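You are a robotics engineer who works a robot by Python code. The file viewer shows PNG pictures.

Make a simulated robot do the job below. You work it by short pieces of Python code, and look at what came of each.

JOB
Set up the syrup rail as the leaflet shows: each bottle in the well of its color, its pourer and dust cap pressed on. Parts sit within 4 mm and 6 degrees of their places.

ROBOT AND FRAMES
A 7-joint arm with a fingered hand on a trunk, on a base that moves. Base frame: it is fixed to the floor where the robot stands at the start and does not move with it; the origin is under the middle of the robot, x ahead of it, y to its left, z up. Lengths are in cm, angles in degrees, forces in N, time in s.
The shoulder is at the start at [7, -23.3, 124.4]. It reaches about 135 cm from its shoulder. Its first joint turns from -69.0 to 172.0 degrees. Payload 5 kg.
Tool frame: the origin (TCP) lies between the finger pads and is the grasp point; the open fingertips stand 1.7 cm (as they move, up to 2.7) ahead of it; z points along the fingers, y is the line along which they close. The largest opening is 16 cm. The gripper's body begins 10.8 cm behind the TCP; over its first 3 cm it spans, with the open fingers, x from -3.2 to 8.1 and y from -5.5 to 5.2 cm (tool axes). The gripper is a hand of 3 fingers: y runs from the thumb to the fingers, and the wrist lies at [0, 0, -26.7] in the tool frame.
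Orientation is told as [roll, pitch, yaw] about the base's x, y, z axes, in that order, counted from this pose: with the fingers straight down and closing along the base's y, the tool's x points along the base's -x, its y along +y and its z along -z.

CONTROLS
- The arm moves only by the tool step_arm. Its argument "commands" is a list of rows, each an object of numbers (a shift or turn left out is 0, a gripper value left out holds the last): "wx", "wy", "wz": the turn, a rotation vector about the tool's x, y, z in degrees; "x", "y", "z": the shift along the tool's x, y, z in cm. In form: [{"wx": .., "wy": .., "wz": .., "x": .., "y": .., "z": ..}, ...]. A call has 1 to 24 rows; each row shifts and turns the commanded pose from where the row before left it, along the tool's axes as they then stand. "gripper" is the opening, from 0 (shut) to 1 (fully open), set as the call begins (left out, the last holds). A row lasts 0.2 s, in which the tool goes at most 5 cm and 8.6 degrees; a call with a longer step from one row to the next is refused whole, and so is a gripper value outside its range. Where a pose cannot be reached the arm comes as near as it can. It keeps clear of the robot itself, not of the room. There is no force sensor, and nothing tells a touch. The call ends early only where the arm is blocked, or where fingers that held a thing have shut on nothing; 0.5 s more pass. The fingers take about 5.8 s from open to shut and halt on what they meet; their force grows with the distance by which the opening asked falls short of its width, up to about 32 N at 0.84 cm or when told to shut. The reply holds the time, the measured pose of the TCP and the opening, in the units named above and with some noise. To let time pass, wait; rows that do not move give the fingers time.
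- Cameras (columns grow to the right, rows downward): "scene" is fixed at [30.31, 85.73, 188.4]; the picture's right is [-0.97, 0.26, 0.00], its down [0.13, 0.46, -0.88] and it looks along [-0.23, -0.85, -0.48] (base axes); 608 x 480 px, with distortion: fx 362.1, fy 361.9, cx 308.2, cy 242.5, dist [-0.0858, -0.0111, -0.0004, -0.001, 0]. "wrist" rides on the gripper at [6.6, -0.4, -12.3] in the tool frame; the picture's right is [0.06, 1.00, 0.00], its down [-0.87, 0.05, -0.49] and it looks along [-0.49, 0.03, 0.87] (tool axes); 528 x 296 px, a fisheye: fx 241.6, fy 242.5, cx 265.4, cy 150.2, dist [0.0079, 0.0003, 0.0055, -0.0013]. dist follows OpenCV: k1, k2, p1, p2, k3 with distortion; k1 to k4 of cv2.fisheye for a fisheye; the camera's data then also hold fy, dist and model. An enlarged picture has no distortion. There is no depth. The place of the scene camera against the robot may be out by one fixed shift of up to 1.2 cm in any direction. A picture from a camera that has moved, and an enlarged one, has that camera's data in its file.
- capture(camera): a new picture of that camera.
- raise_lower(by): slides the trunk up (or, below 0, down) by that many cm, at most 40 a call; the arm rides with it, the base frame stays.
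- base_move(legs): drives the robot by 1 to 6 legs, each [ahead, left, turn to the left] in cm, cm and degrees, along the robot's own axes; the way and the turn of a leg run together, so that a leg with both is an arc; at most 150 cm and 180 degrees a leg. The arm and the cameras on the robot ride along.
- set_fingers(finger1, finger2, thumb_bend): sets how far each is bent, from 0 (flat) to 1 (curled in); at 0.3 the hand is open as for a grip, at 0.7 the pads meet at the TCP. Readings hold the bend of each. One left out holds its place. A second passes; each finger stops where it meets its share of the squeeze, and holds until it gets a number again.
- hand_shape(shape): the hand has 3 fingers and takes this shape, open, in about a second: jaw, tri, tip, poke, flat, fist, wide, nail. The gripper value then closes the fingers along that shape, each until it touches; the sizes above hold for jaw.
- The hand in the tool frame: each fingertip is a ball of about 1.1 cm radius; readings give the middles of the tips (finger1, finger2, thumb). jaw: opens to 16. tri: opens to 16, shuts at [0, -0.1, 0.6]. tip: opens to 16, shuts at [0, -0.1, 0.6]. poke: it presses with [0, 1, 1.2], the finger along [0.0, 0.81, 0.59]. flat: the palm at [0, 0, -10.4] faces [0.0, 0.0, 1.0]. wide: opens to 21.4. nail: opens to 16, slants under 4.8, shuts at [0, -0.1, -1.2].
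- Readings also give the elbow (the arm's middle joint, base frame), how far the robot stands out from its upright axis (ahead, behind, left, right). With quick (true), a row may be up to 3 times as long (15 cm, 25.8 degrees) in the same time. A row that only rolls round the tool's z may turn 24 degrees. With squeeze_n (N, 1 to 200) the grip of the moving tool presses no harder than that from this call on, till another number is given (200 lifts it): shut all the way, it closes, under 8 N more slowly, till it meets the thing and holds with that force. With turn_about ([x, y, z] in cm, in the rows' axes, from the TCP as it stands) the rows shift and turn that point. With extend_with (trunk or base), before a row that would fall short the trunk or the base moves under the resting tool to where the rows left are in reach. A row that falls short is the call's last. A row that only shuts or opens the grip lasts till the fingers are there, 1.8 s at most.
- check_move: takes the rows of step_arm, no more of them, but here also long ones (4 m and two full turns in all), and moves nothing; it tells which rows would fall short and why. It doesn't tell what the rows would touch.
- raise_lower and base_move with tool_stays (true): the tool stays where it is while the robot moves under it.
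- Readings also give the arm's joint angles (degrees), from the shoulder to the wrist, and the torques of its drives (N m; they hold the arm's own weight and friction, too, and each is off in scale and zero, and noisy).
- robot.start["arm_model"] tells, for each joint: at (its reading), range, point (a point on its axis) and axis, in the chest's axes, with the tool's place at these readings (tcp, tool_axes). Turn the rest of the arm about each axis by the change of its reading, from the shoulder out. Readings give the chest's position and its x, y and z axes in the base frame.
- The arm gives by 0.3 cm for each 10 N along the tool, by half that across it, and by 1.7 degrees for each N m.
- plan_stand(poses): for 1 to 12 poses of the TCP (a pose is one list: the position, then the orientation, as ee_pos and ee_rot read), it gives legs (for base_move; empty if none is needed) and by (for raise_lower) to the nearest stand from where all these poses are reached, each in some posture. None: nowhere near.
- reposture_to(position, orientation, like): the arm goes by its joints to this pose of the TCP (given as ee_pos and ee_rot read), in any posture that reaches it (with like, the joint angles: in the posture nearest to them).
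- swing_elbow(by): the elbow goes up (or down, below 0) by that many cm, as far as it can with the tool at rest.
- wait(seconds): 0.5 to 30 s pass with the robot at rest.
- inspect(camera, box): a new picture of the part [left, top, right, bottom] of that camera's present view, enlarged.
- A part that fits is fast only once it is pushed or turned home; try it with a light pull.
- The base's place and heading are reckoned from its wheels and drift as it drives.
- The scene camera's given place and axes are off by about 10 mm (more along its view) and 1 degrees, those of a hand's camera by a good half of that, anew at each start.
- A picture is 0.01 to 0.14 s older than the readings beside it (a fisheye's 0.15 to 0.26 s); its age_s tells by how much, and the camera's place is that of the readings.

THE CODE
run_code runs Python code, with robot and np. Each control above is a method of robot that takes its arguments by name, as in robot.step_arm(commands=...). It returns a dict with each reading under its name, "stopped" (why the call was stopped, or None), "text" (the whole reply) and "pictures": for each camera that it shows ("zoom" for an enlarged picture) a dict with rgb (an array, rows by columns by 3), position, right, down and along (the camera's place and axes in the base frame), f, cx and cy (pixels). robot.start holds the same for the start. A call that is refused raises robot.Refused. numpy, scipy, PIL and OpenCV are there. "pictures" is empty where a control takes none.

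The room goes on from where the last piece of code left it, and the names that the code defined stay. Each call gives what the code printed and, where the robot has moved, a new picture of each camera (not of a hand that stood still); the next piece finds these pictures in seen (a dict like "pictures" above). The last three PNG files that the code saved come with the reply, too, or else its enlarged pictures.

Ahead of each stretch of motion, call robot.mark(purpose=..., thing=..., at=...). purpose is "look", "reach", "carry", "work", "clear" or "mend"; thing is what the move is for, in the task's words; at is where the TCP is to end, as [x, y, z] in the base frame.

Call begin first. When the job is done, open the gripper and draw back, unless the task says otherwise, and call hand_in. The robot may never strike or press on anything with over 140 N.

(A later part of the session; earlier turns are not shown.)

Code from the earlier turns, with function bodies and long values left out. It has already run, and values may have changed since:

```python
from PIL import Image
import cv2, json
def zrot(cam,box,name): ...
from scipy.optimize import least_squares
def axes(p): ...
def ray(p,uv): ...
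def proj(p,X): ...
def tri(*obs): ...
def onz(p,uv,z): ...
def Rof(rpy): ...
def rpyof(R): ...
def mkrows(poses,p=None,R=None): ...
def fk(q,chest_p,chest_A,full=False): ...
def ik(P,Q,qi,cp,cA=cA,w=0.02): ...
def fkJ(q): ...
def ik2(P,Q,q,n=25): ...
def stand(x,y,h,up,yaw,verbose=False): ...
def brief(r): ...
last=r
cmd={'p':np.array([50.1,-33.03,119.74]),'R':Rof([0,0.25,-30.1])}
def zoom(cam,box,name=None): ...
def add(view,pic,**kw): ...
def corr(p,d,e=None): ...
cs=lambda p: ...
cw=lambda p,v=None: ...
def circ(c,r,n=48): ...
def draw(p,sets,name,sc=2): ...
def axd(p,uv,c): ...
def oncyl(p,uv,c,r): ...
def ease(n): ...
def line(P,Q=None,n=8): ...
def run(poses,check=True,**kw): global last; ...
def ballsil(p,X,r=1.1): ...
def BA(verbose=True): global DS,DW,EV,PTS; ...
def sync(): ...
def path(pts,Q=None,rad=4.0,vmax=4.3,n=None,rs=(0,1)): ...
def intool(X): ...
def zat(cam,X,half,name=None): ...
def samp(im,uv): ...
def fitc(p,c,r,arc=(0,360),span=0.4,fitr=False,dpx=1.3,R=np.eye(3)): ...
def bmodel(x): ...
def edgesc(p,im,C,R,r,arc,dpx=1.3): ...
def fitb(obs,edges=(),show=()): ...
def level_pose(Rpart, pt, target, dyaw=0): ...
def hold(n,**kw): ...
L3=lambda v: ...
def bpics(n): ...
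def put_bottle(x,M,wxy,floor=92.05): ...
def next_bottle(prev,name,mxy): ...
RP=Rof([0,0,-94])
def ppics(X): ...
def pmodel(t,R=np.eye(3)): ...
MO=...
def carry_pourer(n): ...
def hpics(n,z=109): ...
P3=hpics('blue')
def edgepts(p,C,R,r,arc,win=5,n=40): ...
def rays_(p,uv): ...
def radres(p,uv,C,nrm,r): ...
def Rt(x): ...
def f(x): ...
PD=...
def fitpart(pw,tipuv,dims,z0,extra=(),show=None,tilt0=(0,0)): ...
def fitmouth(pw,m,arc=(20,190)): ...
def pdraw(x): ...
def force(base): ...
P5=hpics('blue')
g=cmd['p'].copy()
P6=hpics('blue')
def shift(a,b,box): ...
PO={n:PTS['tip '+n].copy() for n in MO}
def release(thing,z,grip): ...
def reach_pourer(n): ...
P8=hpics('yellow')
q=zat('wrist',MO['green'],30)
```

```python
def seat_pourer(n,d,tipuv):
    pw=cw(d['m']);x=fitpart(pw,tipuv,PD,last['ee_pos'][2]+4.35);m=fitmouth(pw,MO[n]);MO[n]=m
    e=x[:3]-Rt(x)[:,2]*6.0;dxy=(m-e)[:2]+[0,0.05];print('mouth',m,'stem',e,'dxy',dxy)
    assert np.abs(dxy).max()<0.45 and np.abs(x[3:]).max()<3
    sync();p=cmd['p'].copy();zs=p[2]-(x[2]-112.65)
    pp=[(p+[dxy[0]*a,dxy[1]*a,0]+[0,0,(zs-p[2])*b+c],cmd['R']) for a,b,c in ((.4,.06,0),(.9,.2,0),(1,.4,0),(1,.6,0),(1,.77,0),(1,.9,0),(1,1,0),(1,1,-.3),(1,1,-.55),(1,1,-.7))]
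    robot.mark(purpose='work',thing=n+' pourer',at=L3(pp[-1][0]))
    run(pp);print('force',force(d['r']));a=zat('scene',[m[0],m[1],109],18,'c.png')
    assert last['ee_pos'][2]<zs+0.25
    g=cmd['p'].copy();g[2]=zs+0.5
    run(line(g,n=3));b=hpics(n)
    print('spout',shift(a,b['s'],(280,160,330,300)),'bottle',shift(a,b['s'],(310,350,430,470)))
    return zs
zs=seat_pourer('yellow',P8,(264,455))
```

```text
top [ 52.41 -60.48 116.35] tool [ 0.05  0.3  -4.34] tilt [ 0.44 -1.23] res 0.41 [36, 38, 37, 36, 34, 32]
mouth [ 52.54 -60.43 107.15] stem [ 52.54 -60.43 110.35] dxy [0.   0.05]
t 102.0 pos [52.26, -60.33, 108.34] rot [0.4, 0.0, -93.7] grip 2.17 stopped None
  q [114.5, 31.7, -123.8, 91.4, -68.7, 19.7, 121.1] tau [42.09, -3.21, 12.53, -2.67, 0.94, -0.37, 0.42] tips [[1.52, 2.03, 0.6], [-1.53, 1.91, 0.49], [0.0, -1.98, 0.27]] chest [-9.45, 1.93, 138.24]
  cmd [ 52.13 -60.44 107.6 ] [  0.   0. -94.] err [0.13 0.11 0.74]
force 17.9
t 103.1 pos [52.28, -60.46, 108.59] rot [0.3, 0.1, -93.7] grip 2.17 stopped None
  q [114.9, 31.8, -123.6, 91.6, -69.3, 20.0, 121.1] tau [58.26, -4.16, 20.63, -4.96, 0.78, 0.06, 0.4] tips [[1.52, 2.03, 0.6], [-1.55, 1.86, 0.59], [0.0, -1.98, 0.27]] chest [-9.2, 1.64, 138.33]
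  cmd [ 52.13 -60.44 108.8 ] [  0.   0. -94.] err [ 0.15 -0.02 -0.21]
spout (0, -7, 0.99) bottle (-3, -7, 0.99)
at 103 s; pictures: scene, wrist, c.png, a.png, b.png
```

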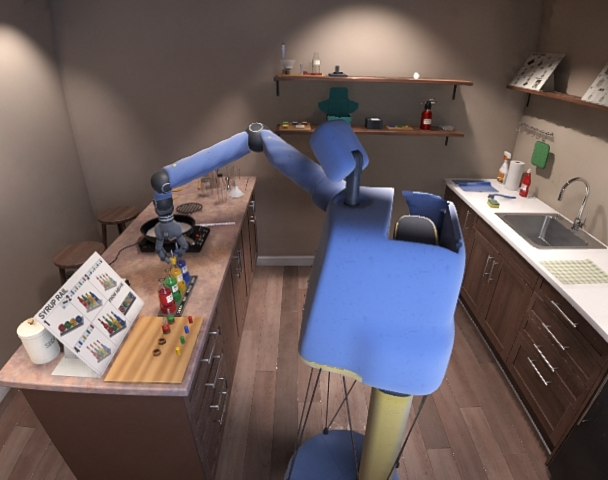

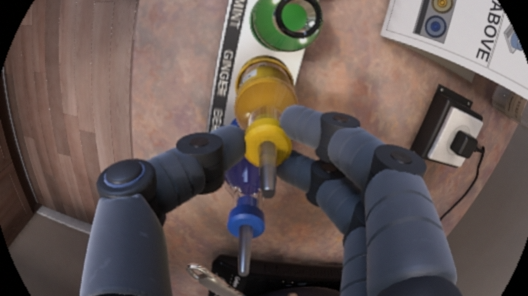

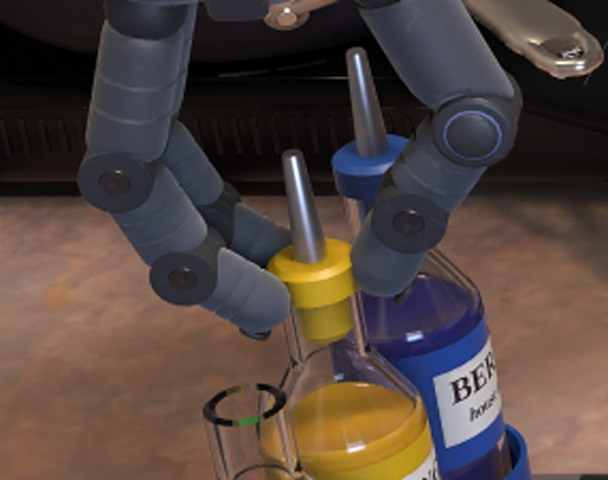

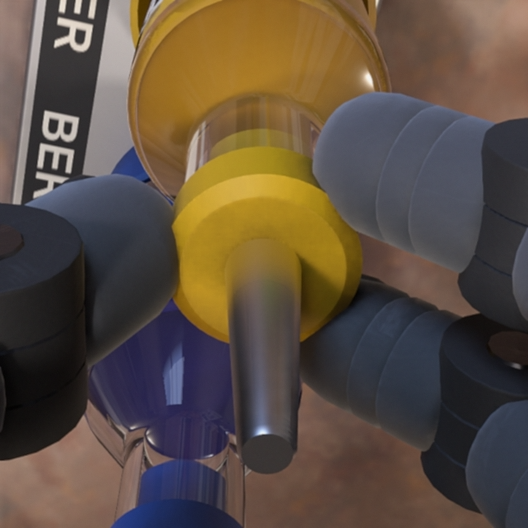

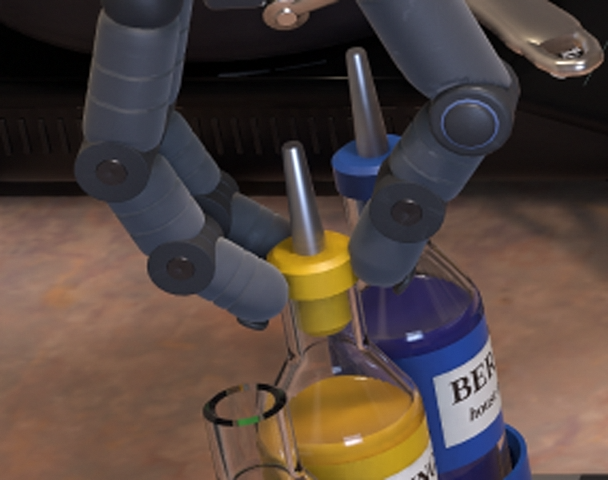

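```python
release('yellow pourer',zs-0.1,0.26)
P9=reach_pourer('green')
```

```text
t 103.8 pos [52.2, -60.38, 108.26] rot [0.3, 0.1, -93.7] grip 2.04 stopped None
  q [114.6, 31.8, -123.5, 91.5, -69.2, 19.8, 121.1] tau [54.47, -6.08, 18.08, -4.18, 0.73, 0.17, 0.47] tips [[1.52, 2.03, 0.6], [-1.55, 1.86, 0.59], [-0.03, -2.07, 0.44]] chest [-9.34, 1.78, 138.35]
  cmd [ 52.13 -60.44 108.2 ] [  0.   0. -94.] err [0.07 0.06 0.06]
t 105.2 pos [52.29, -60.44, 108.16] rot [0.3, 0.1, -93.7] grip 4.1 stopped None
  q [114.5, 31.9, -123.6, 91.5, -69.1, 19.7, 121.1] tau [55.62, -5.35, 20.13, -6.15, 0.63, 0.15, 0.37] tips [[1.54, 3.06, 0.64], [-1.47, 3.05, 0.75], [-0.02, -3.31, 0.48]] chest [-9.32, 1.75, 138.34]
  cmd [ 52.13 -60.44 108.2 ] [  0.   0. -94.] err [ 0.16  0.   -0.04]
t 108.9 pos [54.0, -36.81, 95.0] rot [0.2, 0.1, -93.8] grip 4.12 stopped None
  q [103.9, 18.9, -119.0, 100.8, -63.6, 8.1, 144.4] tau [58.59, 0.33, 21.3, -2.36, 0.94, -0.25, 0.45] tips [[1.54, 3.06, 0.64], [-1.47, 3.05, 0.75], [-0.02, -3.31, 0.48]] chest [-9.24, 1.8, 138.25]
  cmd [ 54.03 -36.8   95.15] [  0.   0. -94.] err [-0.03 -0.01 -0.15]
collar [ 54.42 -36.65  95.03] [ 0.18  0.41 -0.03]
at 109 s; pictures: scene, wrist, a.png, b.png
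```

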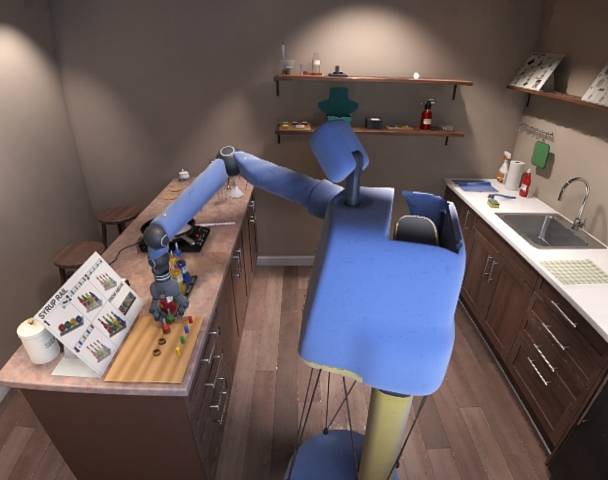

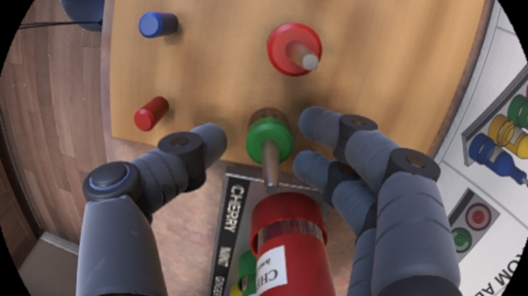

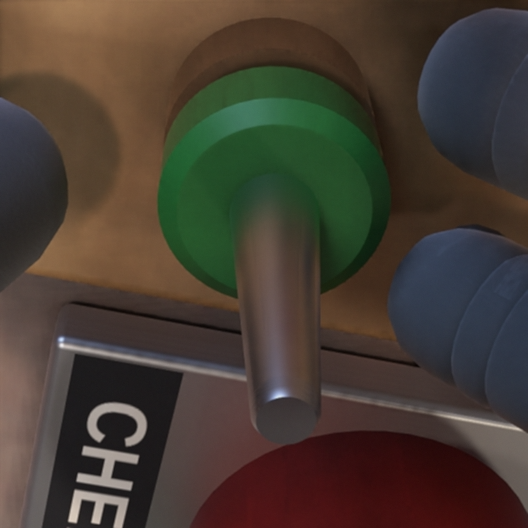

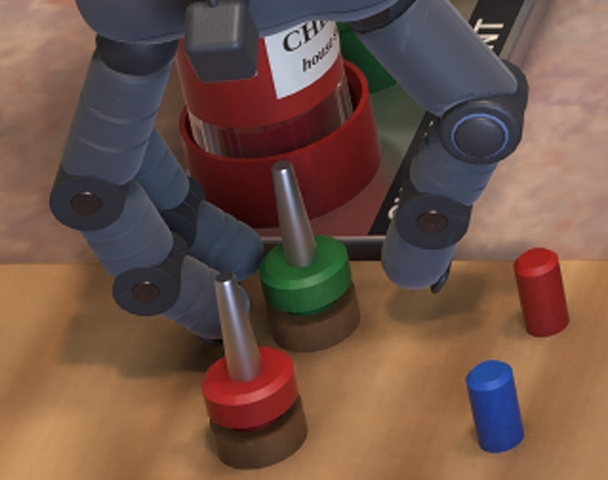

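```python
g=cmd['p']+[0,0.05,0.15]
run([(g,RP)]*4,gripper=0,squeeze_n=20,check=False);assert 1.7<last['grip_width']<2.4
sync();p=cmd['p'].copy();w=MO['green']-RP@[0,0.39,0]
robot.mark(purpose='carry',thing='green pourer',at=L3([w[0],w[1],108.3]))
run(path([[p[0],p[1],113.5],[w[0],w[1],113.5],[w[0],w[1],112]],RP,rad=5))
P10=hpics('green')
q=zat('wrist',MO['red'],30);MO['red']=fitmouth(cw(q),MO['red'],(0,360));print(MO)
```

```text
t 110.2 pos [53.96, -36.67, 95.24] rot [0.3, 0.1, -93.8] grip 1.93 stopped None
  q [104.0, 18.9, -118.9, 100.9, -63.6, 8.0, 144.5] tau [54.34, 0.6, 19.27, -2.06, 0.67, 0.27, 0.09] tips [[1.5, 1.99, 0.6], [-1.52, 2.09, 0.57], [0.03, -2.06, 0.51]] chest [-9.27, 1.82, 138.26]
  cmd [ 54.03 -36.75  95.3 ] [  0.   0. -94.] err [-0.07  0.08 -0.06]
t 113.4 pos [53.88, -53.2, 112.01] rot [0.2, 0.1, -93.7] grip 1.89 stopped None
  q [116.3, 28.2, -120.3, 94.4, -70.9, 21.3, 127.5] tau [57.42, -2.94, 20.83, -6.57, 0.99, -0.26, 0.32] tips [[1.53, 1.87, 0.61], [-1.46, 1.98, 0.64], [-0.04, -1.96, 0.32]] chest [-9.24, 1.86, 138.27]
  cmd [ 53.94 -53.25 112.  ] [  0.   0. -94.] err [-0.06  0.05  0.01]
{'blue': array([ 50.95, -67.62, 107.15]), 'yellow': array([ 52.54, -60.43, 107.15]), 'green': array([ 54.33, -53.28, 107.15]), 'red': array([ 56.16, -46.02, 107.15])}
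at 113 s; pictures: scene, wrist, a.png, b.png
```

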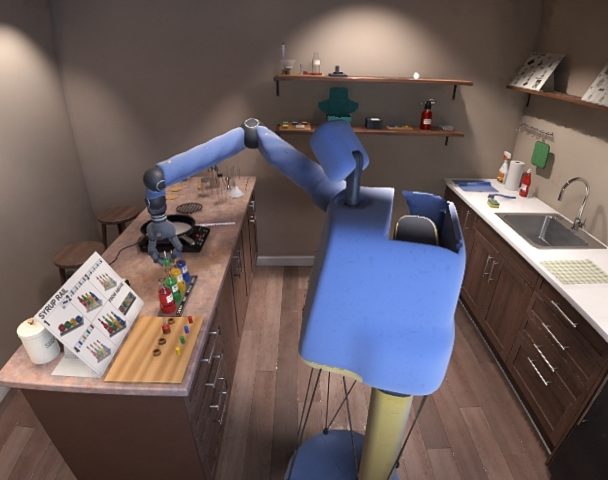

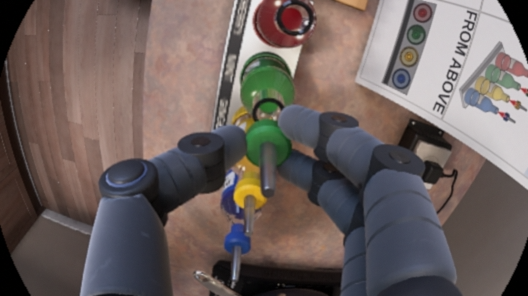

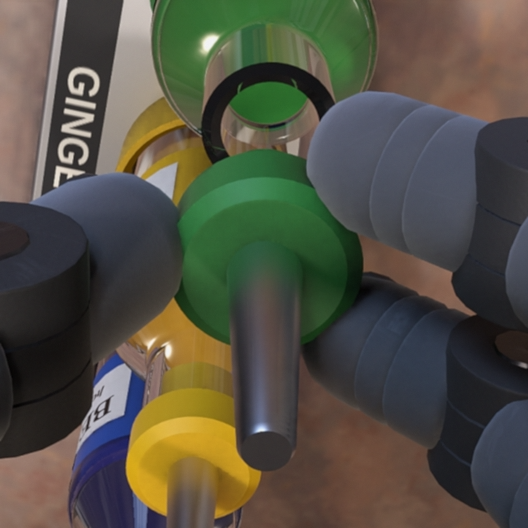

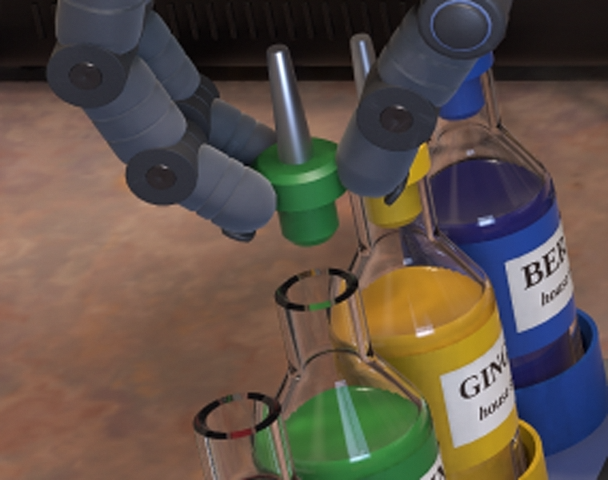

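```python
zs=seat_pourer('green',P10,(266,451))
```

```text
top [ 54.07 -53.19 116.27] tool [ 0.03  0.21 -4.26] tilt [-0.75 -0.98] res 0.39 [36, 40, 37, 36, 35, 39]
mouth [ 54.34 -53.1  107.15] stem [ 54.18 -53.27 110.27] dxy [0.17 0.23]
t 115.7 pos [54.03, -52.93, 108.37] rot [0.4, 0.2, -93.7] grip 1.91 stopped None
  q [113.8, 27.9, -121.0, 94.4, -68.8, 19.1, 128.2] tau [48.04, -1.97, 16.9, -4.06, 1.03, -0.72, 0.26] tips [[1.53, 1.87, 0.61], [-1.46, 1.98, 0.64], [-0.04, -1.88, 0.4]] chest [-9.41, 2.05, 138.44]
  cmd [ 54.05 -52.97 107.69] [  0.   0. -94.] err [-0.02  0.04  0.68]
force 11.8
t 116.7 pos [54.04, -53.02, 108.91] rot [0.2, 0.1, -93.6] grip 1.88 stopped None
  q [114.2, 28.0, -120.7, 94.5, -69.4, 19.3, 128.1] tau [60.37, -2.74, 20.43, -4.95, 0.5, 0.11, 0.43] tips [[1.53, 1.87, 0.61], [-1.46, 1.98, 0.64], [0.01, -1.99, 0.42]] chest [-9.23, 1.79, 138.28]
  cmd [ 54.05 -52.97 108.89] [  0.   0. -94.] err [-0.01 -0.05  0.02]
spout (-1, -10, 0.98) bottle (-2, -10, 0.96)
at 117 s; pictures: scene, wrist, c.png, a.png, b.png
```

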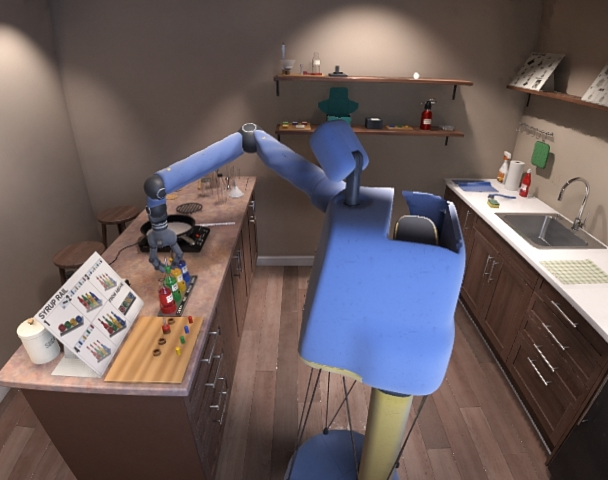

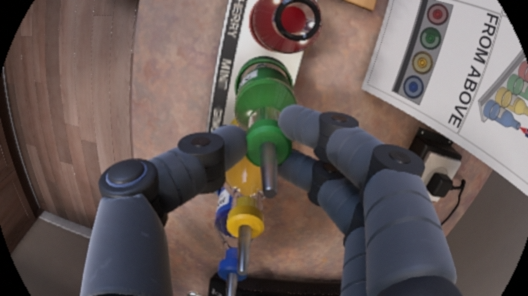

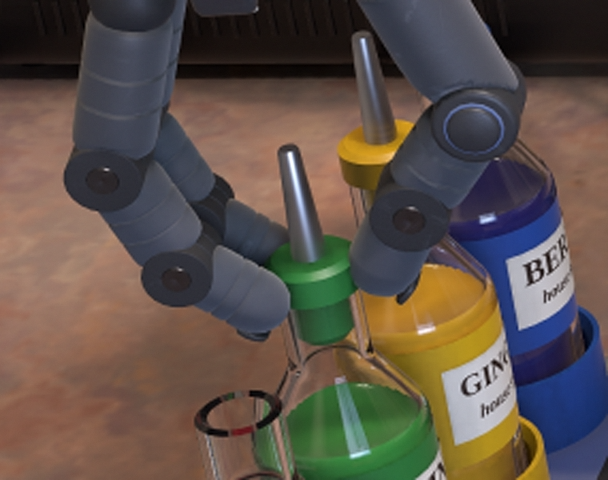

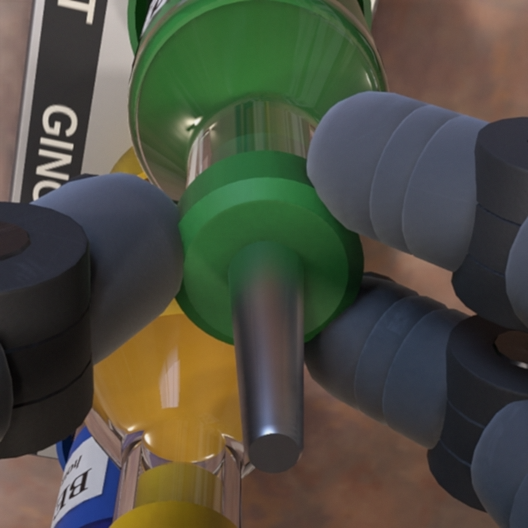

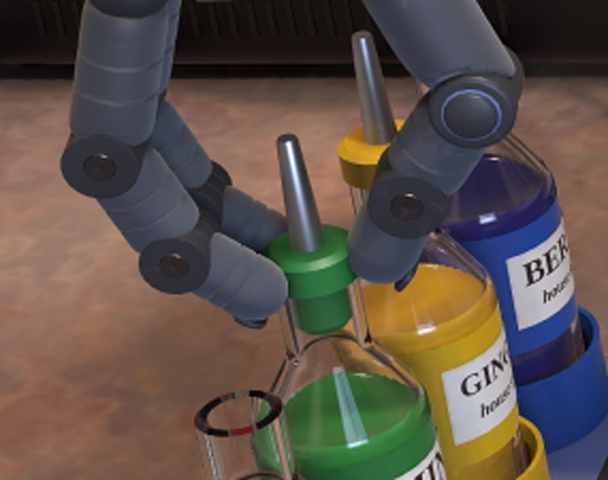

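```python
release('green pourer',zs-0.1,0.26)
def reach_pourer(n):
    sync();p=cmd['p'].copy()
    g=np.array([PO[n][0],PO[n][1],95.22])-RP@[0,0.35,0]
    robot.mark(purpose='reach',thing=n+' pourer',at=L3(g))
    run(path([[p[0],p[1],117],[g[0],g[1],112],g],RP,rad=5))
    d=ppics([g[0],g[1],96]);pw=cw(d['m']);Image.fromarray(pw['rgb']).save('c.png')
    c=fitc(pw,[PO[n][0],PO[n][1],95.03],1.40,span=.35,arc=(-50,230))[0];print('collar',c,intool(c));return intool(c)
t=reach_pourer('red')
assert abs(t[0])<.3 and abs(t[1]-.4)<.3 and -0.05<t[2]<.4
hold(1,gripper=0,squeeze_n=20);assert 1.7<last['grip_width']<2.4
sync();p=cmd['p'].copy();w=MO['red']-RP@[0,0.35,0]
robot.mark(purpose='carry',thing='red pourer',at=L3([w[0],w[1],108.3]))
run(path([[p[0],p[1],113],[w[0],w[1],113.5],[w[0],w[1],112]],RP,rad=7))
P11=hpics('red')
```

```text
t 117.5 pos [54.18, -53.11, 108.44] rot [0.3, 0.1, -93.6] grip 1.88 stopped None
  q [113.8, 28.0, -120.7, 94.4, -69.2, 19.0, 128.1] tau [55.71, -1.6, 21.13, -3.5, 1.07, 0.11, 0.25] tips [[1.53, 1.87, 0.61], [-1.46, 1.98, 0.64], [0.06, -1.91, 0.47]] chest [-9.25, 1.81, 138.3]
  cmd [ 54.05 -52.97 108.29] [  0.   0. -94.] err [ 0.13 -0.14  0.15]
t 118.6 pos [54.17, -53.1, 108.41] rot [0.3, 0.1, -93.6] grip 4.26 stopped None
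  q [113.8, 28.0, -120.7, 94.5, -69.2, 19.0, 128.1] tau [55.43, -1.03, 20.22, -5.22, 0.98, -0.3, 0.18] tips [[1.46, 3.07, 0.66], [-1.51, 3.15, 0.59], [-0.01, -3.16, 0.3]] chest [-9.26, 1.82, 138.29]
  cmd [ 54.05 -52.97 108.29] [  0.   0. -94.] err [ 0.12 -0.13  0.12]
t 122.4 pos [55.38, -31.29, 95.2] rot [0.2, 0.1, -93.6] grip 4.16 stopped None
  q [103.6, 14.2, -118.0, 100.4, -63.5, 8.2, 148.8] tau [53.6, 3.78, 20.25, -3.46, 0.7, -0.09, 0.21] tips [[1.46, 3.07, 0.66], [-1.51, 3.15, 0.59], [-0.03, -3.23, 0.49]] chest [-9.2, 1.95, 138.35]
  cmd [ 55.39 -31.18  95.22] [  0.   0. -94.] err [-0.01 -0.11 -0.02]
collar [ 55.94 -31.17  95.03] [0.15 0.55 0.17]
t 124.1 pos [55.39, -31.29, 95.19] rot [0.3, 0.1, -93.6] grip 1.88 stopped None
  q [103.6, 14.2, -118.0, 100.4, -63.4, 8.2, 148.7] tau [55.58, -0.14, 19.04, -1.58, 0.76, -0.11, -0.04] tips [[1.49, 2.07, 0.61], [-1.52, 2.11, 0.66], [0.03, -1.91, 0.39]] chest [-9.2, 1.95, 138.34]
  cmd [ 55.39 -31.18  95.22] [  0.   0. -94.] err [-0.   -0.11 -0.03]
t 127.4 pos [55.62, -45.78, 111.98] rot [0.3, 0.1, -93.6] grip 1.86 stopped None
  q [115.6, 23.7, -117.8, 96.4, -70.4, 20.9, 134.5] tau [53.99, -3.1, 19.2, -5.49, 1.02, -0.39, -0.04] tips [[1.49, 2.07, 0.61], [-1.52, 2.11, 0.66], [0.03, -1.91, 0.39]] chest [-9.15, 1.86, 138.38]
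  cmd [ 55.81 -45.99 112.  ] [  0.   0. -94.] err [-0.19  0.21 -0.02]
at 127 s; pictures: scene, wrist, c.png, a.png, b.png
```

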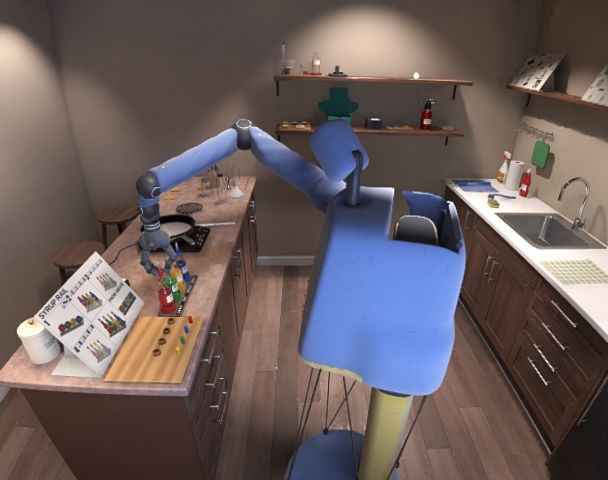

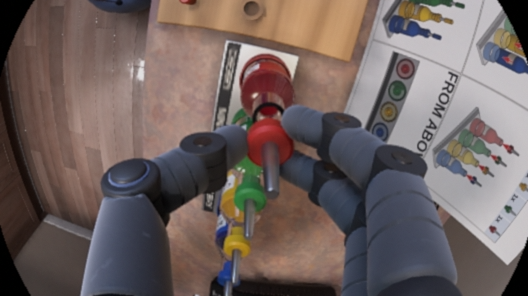

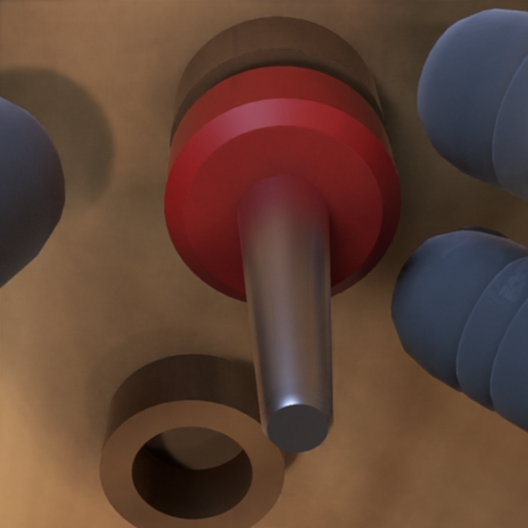

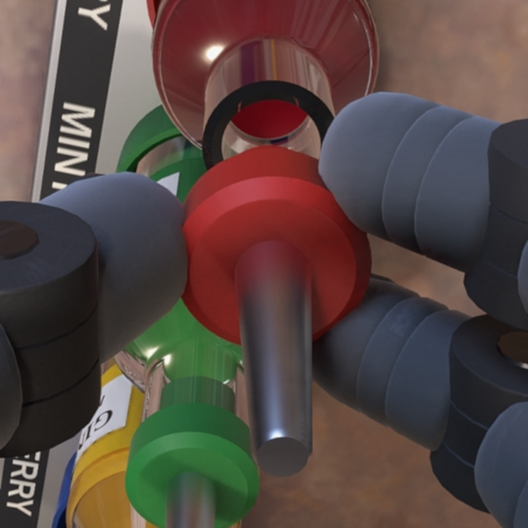

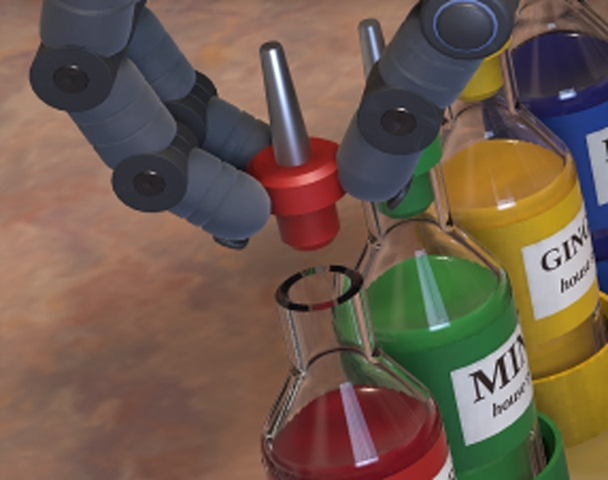

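```python
zs=seat_pourer('red',P11,(283,456))
```

```text
top [ 55.99 -45.86 116.28] tool [-0.05  0.4  -4.3 ] tilt [ 0.29 -0.17] res 0.42 [36, 39, 38, 36, 33, 33]
mouth [ 56.12 -46.06 107.15] stem [ 56.01 -45.83 110.28] dxy [ 0.11 -0.18]
t 129.7 pos [55.78, -45.97, 108.3] rot [0.5, 0.3, -93.8] grip 1.9 stopped None
  q [113.1, 23.5, -118.8, 96.1, -68.5, 18.5, 134.6] tau [47.51, -1.76, 14.92, -3.34, 0.6, -0.61, 0.14] tips [[1.51, 2.0, 0.6], [-1.52, 2.04, 0.6], [0.03, -1.91, 0.39]] chest [-9.31, 2.06, 138.42]
  cmd [ 55.73 -45.96 107.65] [  0.   0. -94.] err [ 0.05 -0.01  0.65]
force 9.2
t 130.6 pos [55.76, -46.13, 108.79] rot [0.3, 0.1, -93.7] grip 1.9 stopped None
  q [113.4, 23.6, -118.5, 96.3, -69.0, 18.9, 134.6] tau [59.22, -2.82, 21.53, -6.66, 0.88, -0.19, 0.41] tips [[1.51, 2.0, 0.6], [-1.52, 2.04, 0.6], [0.03, -1.91, 0.39]] chest [-9.22, 1.8, 138.42]
  cmd [ 55.73 -45.96 108.85] [  0.   0. -94.] err [ 0.03 -0.17 -0.06]
spout (-2, -11, 0.99) bottle (-2, -10, 0.97)
at 131 s; pictures: scene, wrist, c.png, a.png, b.png
```

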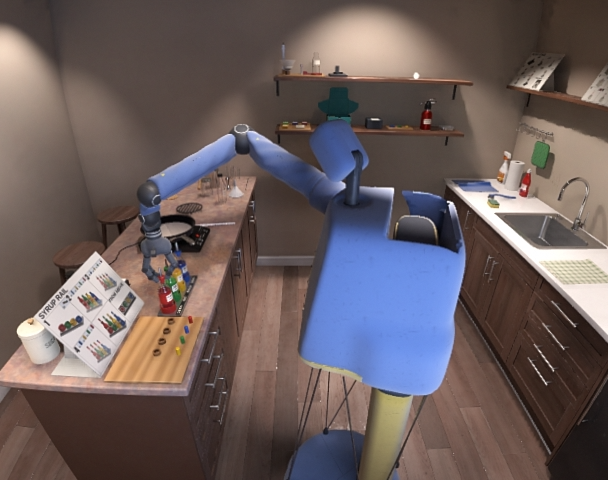

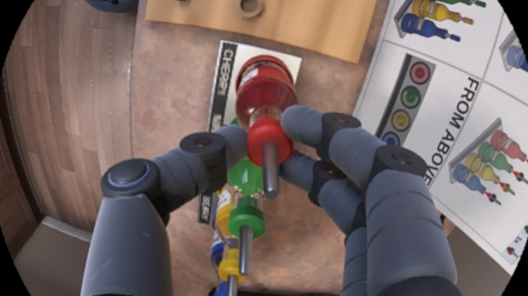

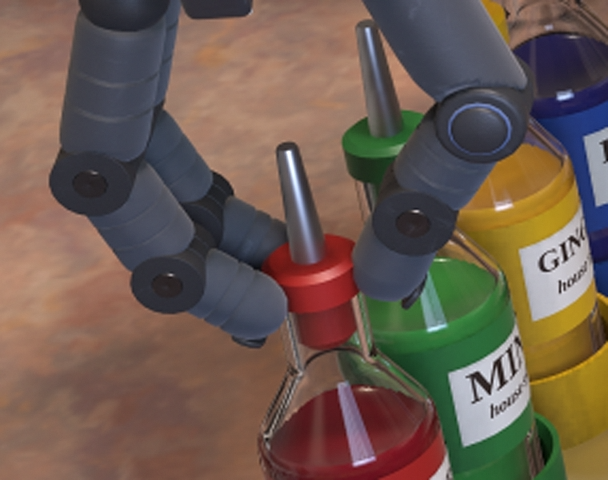

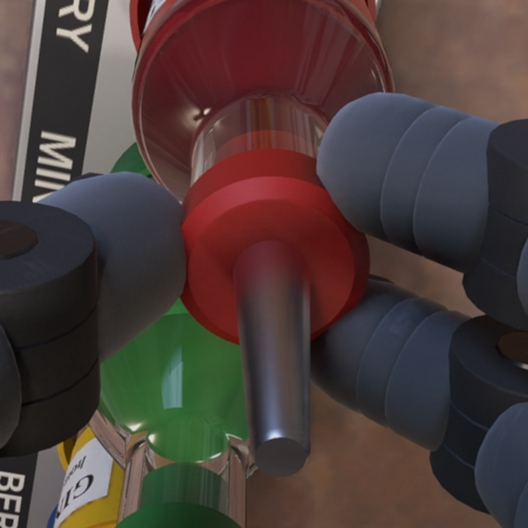

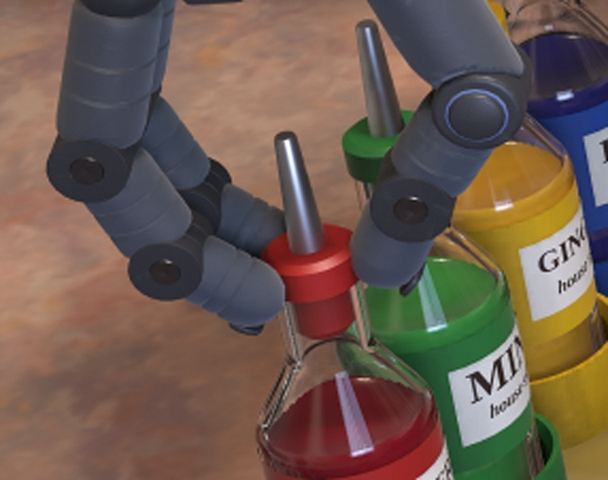

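```python
release('red pourer',zs-0.1,0.2)
CA={n:PTS['cap '+n]+[0.08,0.05,0.08] for n in MO}
def cpics(X):
    d={};d['m']=zoom('wrist',[228,105,308,185],'a.png');d['s']=zat('scene',X,18,'b.png');d['r']=last;return d
def reach_cap(n,ztop):
    sync();p=cmd['p'].copy()
    g=np.array([CA[n][0],CA[n][1],94.6])-RP@[0,0.48,0]
    robot.mark(purpose='reach',thing=n+' dust cap',at=L3(g))
    run(path([[p[0],p[1],ztop],[g[0],g[1],ztop-(3 if p[1]>-50 else 1)],g],RP,rad=4.5))
    return cpics(CA[n])
C1=reach_cap('blue',116.5)
```

```text
t 131.9 pos [55.75, -46.23, 108.24] rot [0.4, 0.1, -93.7] grip 1.9 stopped None
  q [113.1, 23.7, -118.5, 96.2, -68.9, 18.5, 134.5] tau [52.84, 0.07, 18.87, -4.86, 0.69, -0.2, 0.46] tips [[1.51, 2.0, 0.6], [-1.52, 2.04, 0.6], [0.03, -1.91, 0.39]] chest [-9.17, 1.88, 138.47]
  cmd [ 55.73 -45.96 108.25] [  0.   0. -94.] err [ 0.02 -0.27 -0.01]
t 133.2 pos [55.73, -46.2, 108.05] rot [0.4, 0.1, -93.7] grip 3.27 stopped None
  q [113.0, 23.7, -118.5, 96.2, -68.8, 18.4, 134.6] tau [55.68, -2.6, 20.4, -6.33, 0.95, 0.15, 0.0] tips [[1.57, 2.69, 0.58], [-1.5, 2.64, 0.55], [0.02, -2.81, 0.54]] chest [-9.14, 1.84, 138.46]
  cmd [ 55.73 -45.96 108.25] [  0.   0. -94.] err [ 0.   -0.24 -0.2 ]
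t 137.0 pos [47.67, -29.06, 94.75] rot [0.4, 0.1, -93.7] grip 3.24 stopped None
  q [103.4, 17.4, -117.2, 111.6, -63.9, 3.3, 155.7] tau [53.09, 2.15, 19.86, -0.87, 1.06, -0.35, 0.03] tips [[1.49, 2.68, 0.66], [-1.5, 2.64, 0.55], [0.02, -2.81, 0.54]] chest [-9.23, 1.91, 138.32]
  cmd [ 47.54 -29.21  94.6 ] [  0.   0. -94.] err [0.13 0.15 0.15]
at 137 s; pictures: scene, wrist, a.png, b.png
```

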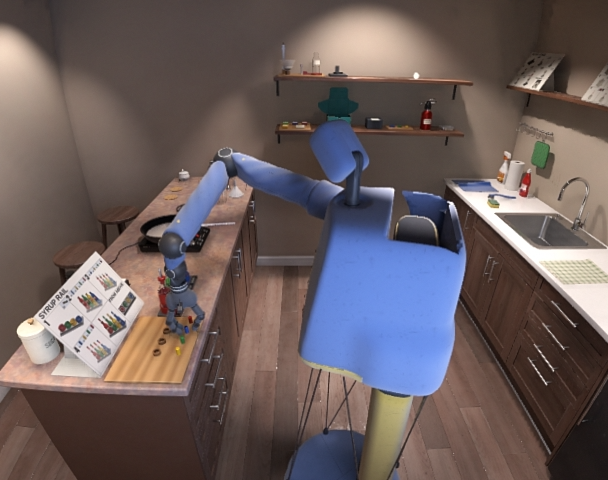

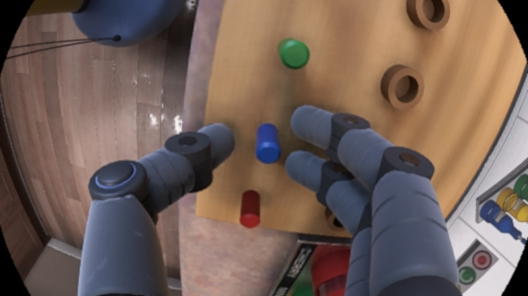

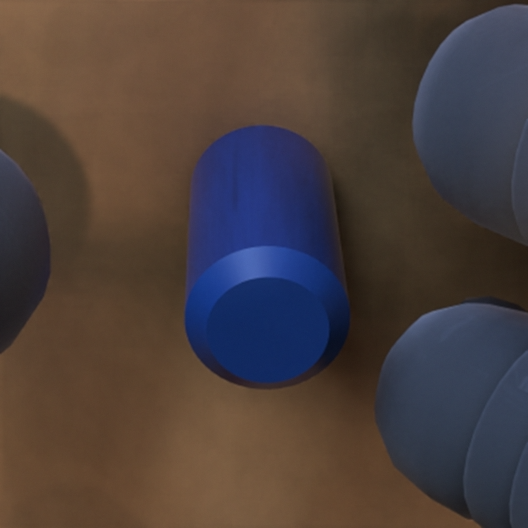

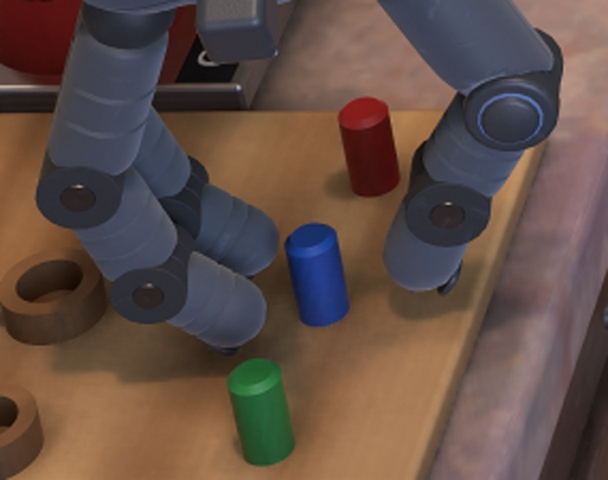

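```python
pw=cw(C1['m']);Z=np.array([0,0,1.])
for z in (94.9,95.1,95.3):
    t0=onz(pw,(268,330),z)
    E=[edgepts(pw,t0+[0,0,-h],np.eye(3),r,a,8) for h,r,a in ((0,.52,(0,360)),(.18,.7,(-30,210)),(2.75,.7,(20,160)))]
    f=lambda x:np.concatenate([radres(pw,E[0],np.r_[x[:2],z],Z,x[2]),radres(pw,E[1],np.r_[x[:2],z-x[3]],Z,x[4]),radres(pw,E[2],np.r_[x[:2],z-x[5]],Z,x[4])])
    s=least_squares(f,[t0[0],t0[1],.52,.18,.7,2.8],loss='soft_l1',f_scale=.01);print(z,list(s.x.round(3)),np.abs(s.fun).mean(),[len(e) for e in E],intool(np.r_[s.x[:2],z]))
q=zat('wrist',CA['green'],25,'c.png');print(fitc(cw(q),CA['green'],.52,span=.3,fitr=True),CA)
```

```text
94.9 [np.float64(47.954), np.float64(-29.345), np.float64(0.552), np.float64(0.206), np.float64(0.752), np.float64(2.885)] 0.0015139116829194109 [40, 38, 10] [-0.27  0.3  -0.15]
95.1 [np.float64(47.949), np.float64(-29.226), np.float64(0.542), np.float64(0.202), np.float64(0.74), np.float64(2.853)] 0.0015952334820233014 [40, 40, 40] [-0.15  0.29 -0.35]
95.3 [np.float64(47.945), np.float64(-29.107), np.float64(0.533), np.float64(0.2), np.float64(0.727), np.float64(2.806)] 0.0017056342495913638 [37, 40, 40] [-0.03  0.28 -0.55]
(array([ 49.31, -23.68,  95.02]), np.float64(0.5464673303354459), np.float64(4.741677329105566)) {'blue': array([ 48.02, -29.24,  95.02]), 'yellow': array([ 50.77, -17.97,  95.02]), 'green': array([ 49.38, -23.62,  95.02]), 'red': array([ 46.65, -34.86,  95.02])}
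at 137 s; pictures: c.png
```

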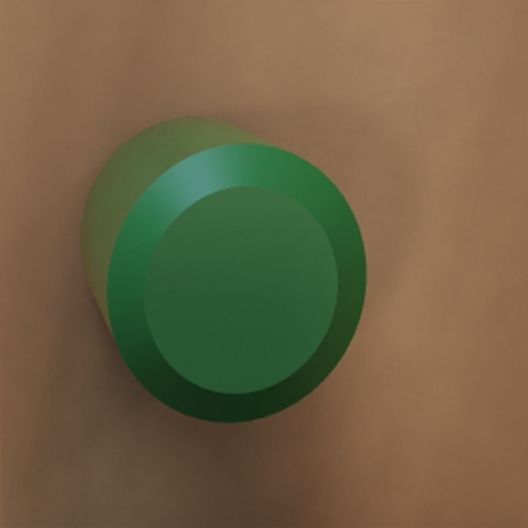

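```python
sync();g=cmd['p']+RP@[-0.25,-0.15,0.15]
run(line(g,n=2)+[(g,RP)]*3,gripper=0,squeeze_n=8,check=False)
C2=cpics(CA['blue'])
```

```text
t 138.5 pos [47.49, -29.44, 94.64] rot [0.4, 0.1, -93.7] grip 0.0 stopped None
  q [103.9, 17.5, -118.0, 111.8, -63.1, 3.4, 155.7] tau [52.3, 0.91, 17.95, -0.76, 0.64, -0.38, 0.43] tips [[1.52, 1.0, 0.69], [-1.52, 1.39, 0.7], [-0.07, -1.29, 0.5]] chest [-9.25, 1.92, 138.33]
  cmd [ 47.5 -29.3  94.6] [  0.   0. -94.] err [-0.01 -0.14  0.04]
at 138 s; pictures: scene, wrist, a.png, b.png
```

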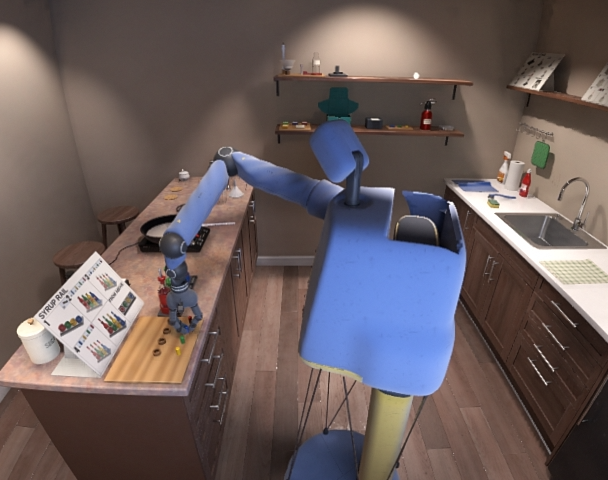

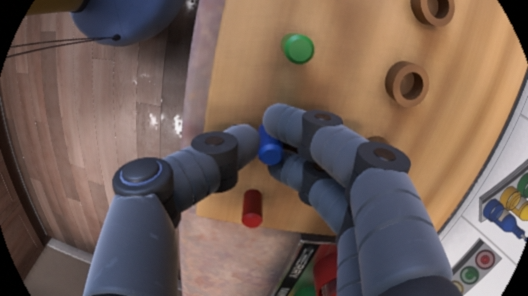

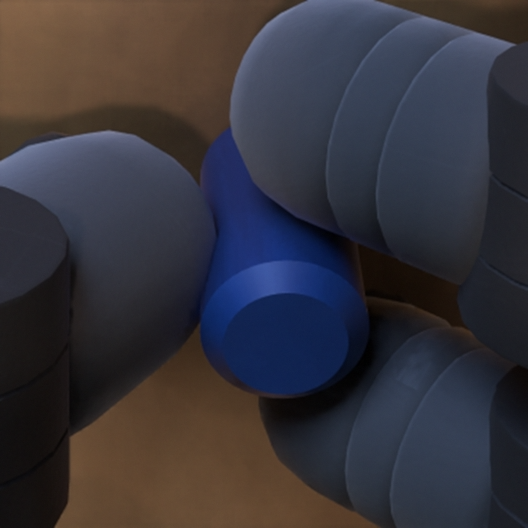

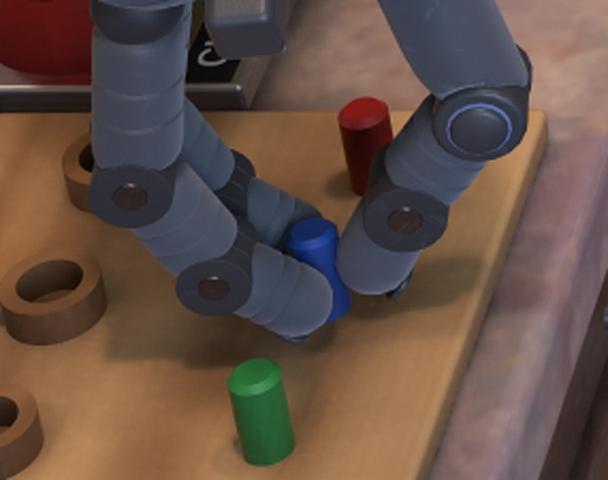

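```python
sync();p=cmd['p'].copy();w=MO['blue']-RP@[0,0.42,0]
robot.mark(purpose='carry',thing='blue dust cap',at=L3([w[0],w[1],112.7]))
run(line(p+[0,0,3],n=3))
C3=cpics(CA['blue']+[0,0,2])
```

```text
t 139.6 pos [47.66, -29.41, 97.5] rot [0.4, 0.1, -93.7] grip 0.1 stopped None
  q [105.8, 18.1, -116.3, 112.7, -64.7, 5.4, 156.2] tau [51.83, 2.38, 19.72, -2.39, 0.96, 0.07, 0.26] tips [[1.5, 0.58, 0.56], [-1.48, 1.53, 0.66], [0.01, -1.05, 0.45]] chest [-9.24, 1.92, 138.32]
  cmd [ 47.49 -29.44  97.64] [  0.   0. -94.] err [ 0.17  0.03 -0.14]
at 140 s; pictures: scene, wrist, a.png, b.png
```

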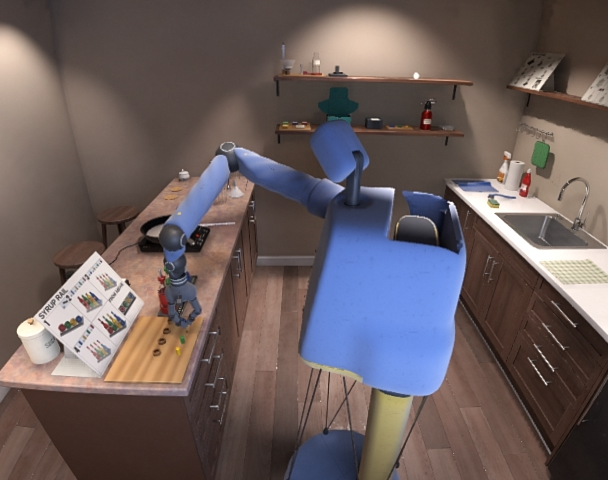

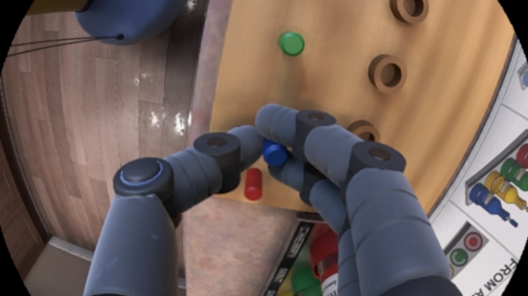

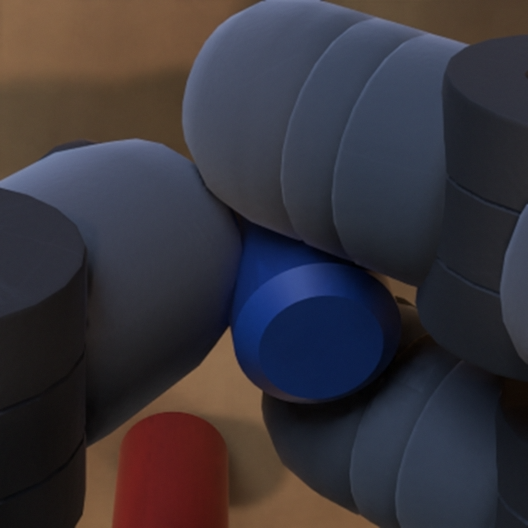

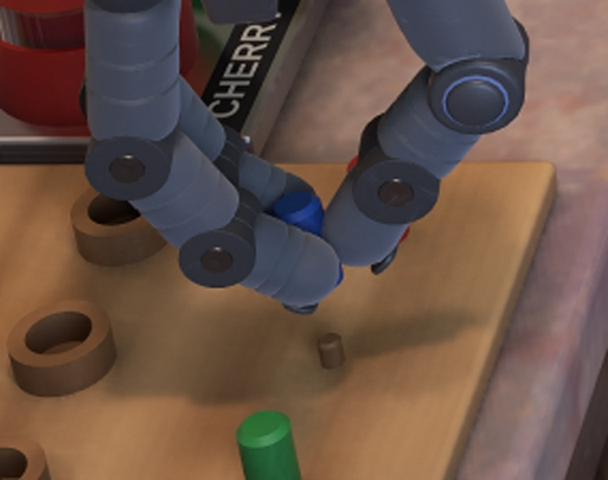

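```python
def linres(p,uv,T,nrm,r):
    d=rays_(p,np.array(uv,float));c=np.cross(d,nrm);c/=np.linalg.norm(c,axis=1)[:,None];return np.abs(c@(T-p['position']))-r
def capdraw(x): return [x[:3]+circ([0,0,-h],r)@Rt(x).T for h,r in ((0,.55),(.205,.75),(1,.75),(2,.75),(2.87,.75))]
def fitcap(pw,uv,tilt0=(0,0),sil=(),arcs=((60,330),),zrel=0.3,extra=(),bottom=None):
    dims=[(0,.55,(0,360))]+[(.205,.75,a) for a in arcs]+([(2.87,.75,bottom)] if bottom else [])
    x=np.r_[onz(pw,uv,last['ee_pos'][2]+zrel),tilt0]
    for win in (9,5,3):
        E=[edgepts(pw,x[:3]-Rt(x)[:,2]*h,Rt(x),r,a,win,60) for h,r,a in dims]
        def f(x):
            n=Rt(x)[:,2];rr=[radres(pw,e,x[:3]-n*h,n,r)/0.005 for e,(h,r,a) in zip(E,dims)]
            if len(sil): rr.append(linres(pw,sil,x[:3],n,.75)/0.01)
            for p,h,u,sg in extra:
                o,d=ray(p,u);rr.append(np.cross(x[:3]-n*h-o,d)/sg)
            return np.concatenate(rr)
        s=least_squares(f,x,loss='cauchy');x=s.x
    print('top',x[:3],'tool',intool(x[:3]),'tilt',x[3:],'bottom tool',intool(x[:3]-2.87*Rt(x)[:,2]),'res',np.median(np.abs(s.fun)).round(2),[len(e) for e in E],'sd',np.sqrt(np.diag(np.linalg.inv(s.jac.T@s.jac))))
    return x
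pw=cw(C3['m']);x=fitcap(pw,(321,348),(0,8),arcs=((-20,30),(90,215)))
C3b=zoom('wrist',[250,128,300,178]);x=fitcap(cw(C3b),proj(cw(C3b),x[:3])[0],x[3:],arcs=((-20,30),(90,215)))
draw(cw(C3b),capdraw(x),'a.png');draw(cs(C3['s']),capdraw(x),'b.png')
keep=last;last=C1['r'];fitcap(cw(C1['m']),(268,330),arcs=((-20,30),(90,215)));last=C2['r'];fitcap(cw(C2['m']),(285,343),arcs=((-20,30),(90,215)));last=keep
```

```text
top [ 48.4  -29.77  98.21] tool [-0.31  0.77 -0.71] tilt [3.65 5.55] bottom tool [-0.15  0.46  2.14] res 0.24 [58, 60, 58] sd [0.   0.01 0.01 0.19 0.16]
top [ 48.41 -29.76  98.23] tool [-0.3   0.77 -0.73] tilt [3.74 5.46] bottom tool [-0.14  0.47  2.12] res 0.21 [59, 60, 58] sd [0.   0.01 0.01 0.18 0.16]
top [ 47.95 -29.31  94.95] tool [-0.24  0.3  -0.2 ] tilt [0.29 0.15] bottom tool [-0.23  0.27  2.67] res 0.21 [60, 60, 58] sd [0.   0.01 0.01 0.22 0.17]
top [ 48.01 -29.7   95.22] tool [-0.23  0.54 -0.58] tilt [5.32 0.72] bottom tool [0.03 0.47 2.28] res 0.22 [55, 60, 60] sd [0.   0.01 0.01 0.19 0.16]
at 140 s; pictures: a.png, b.png
```

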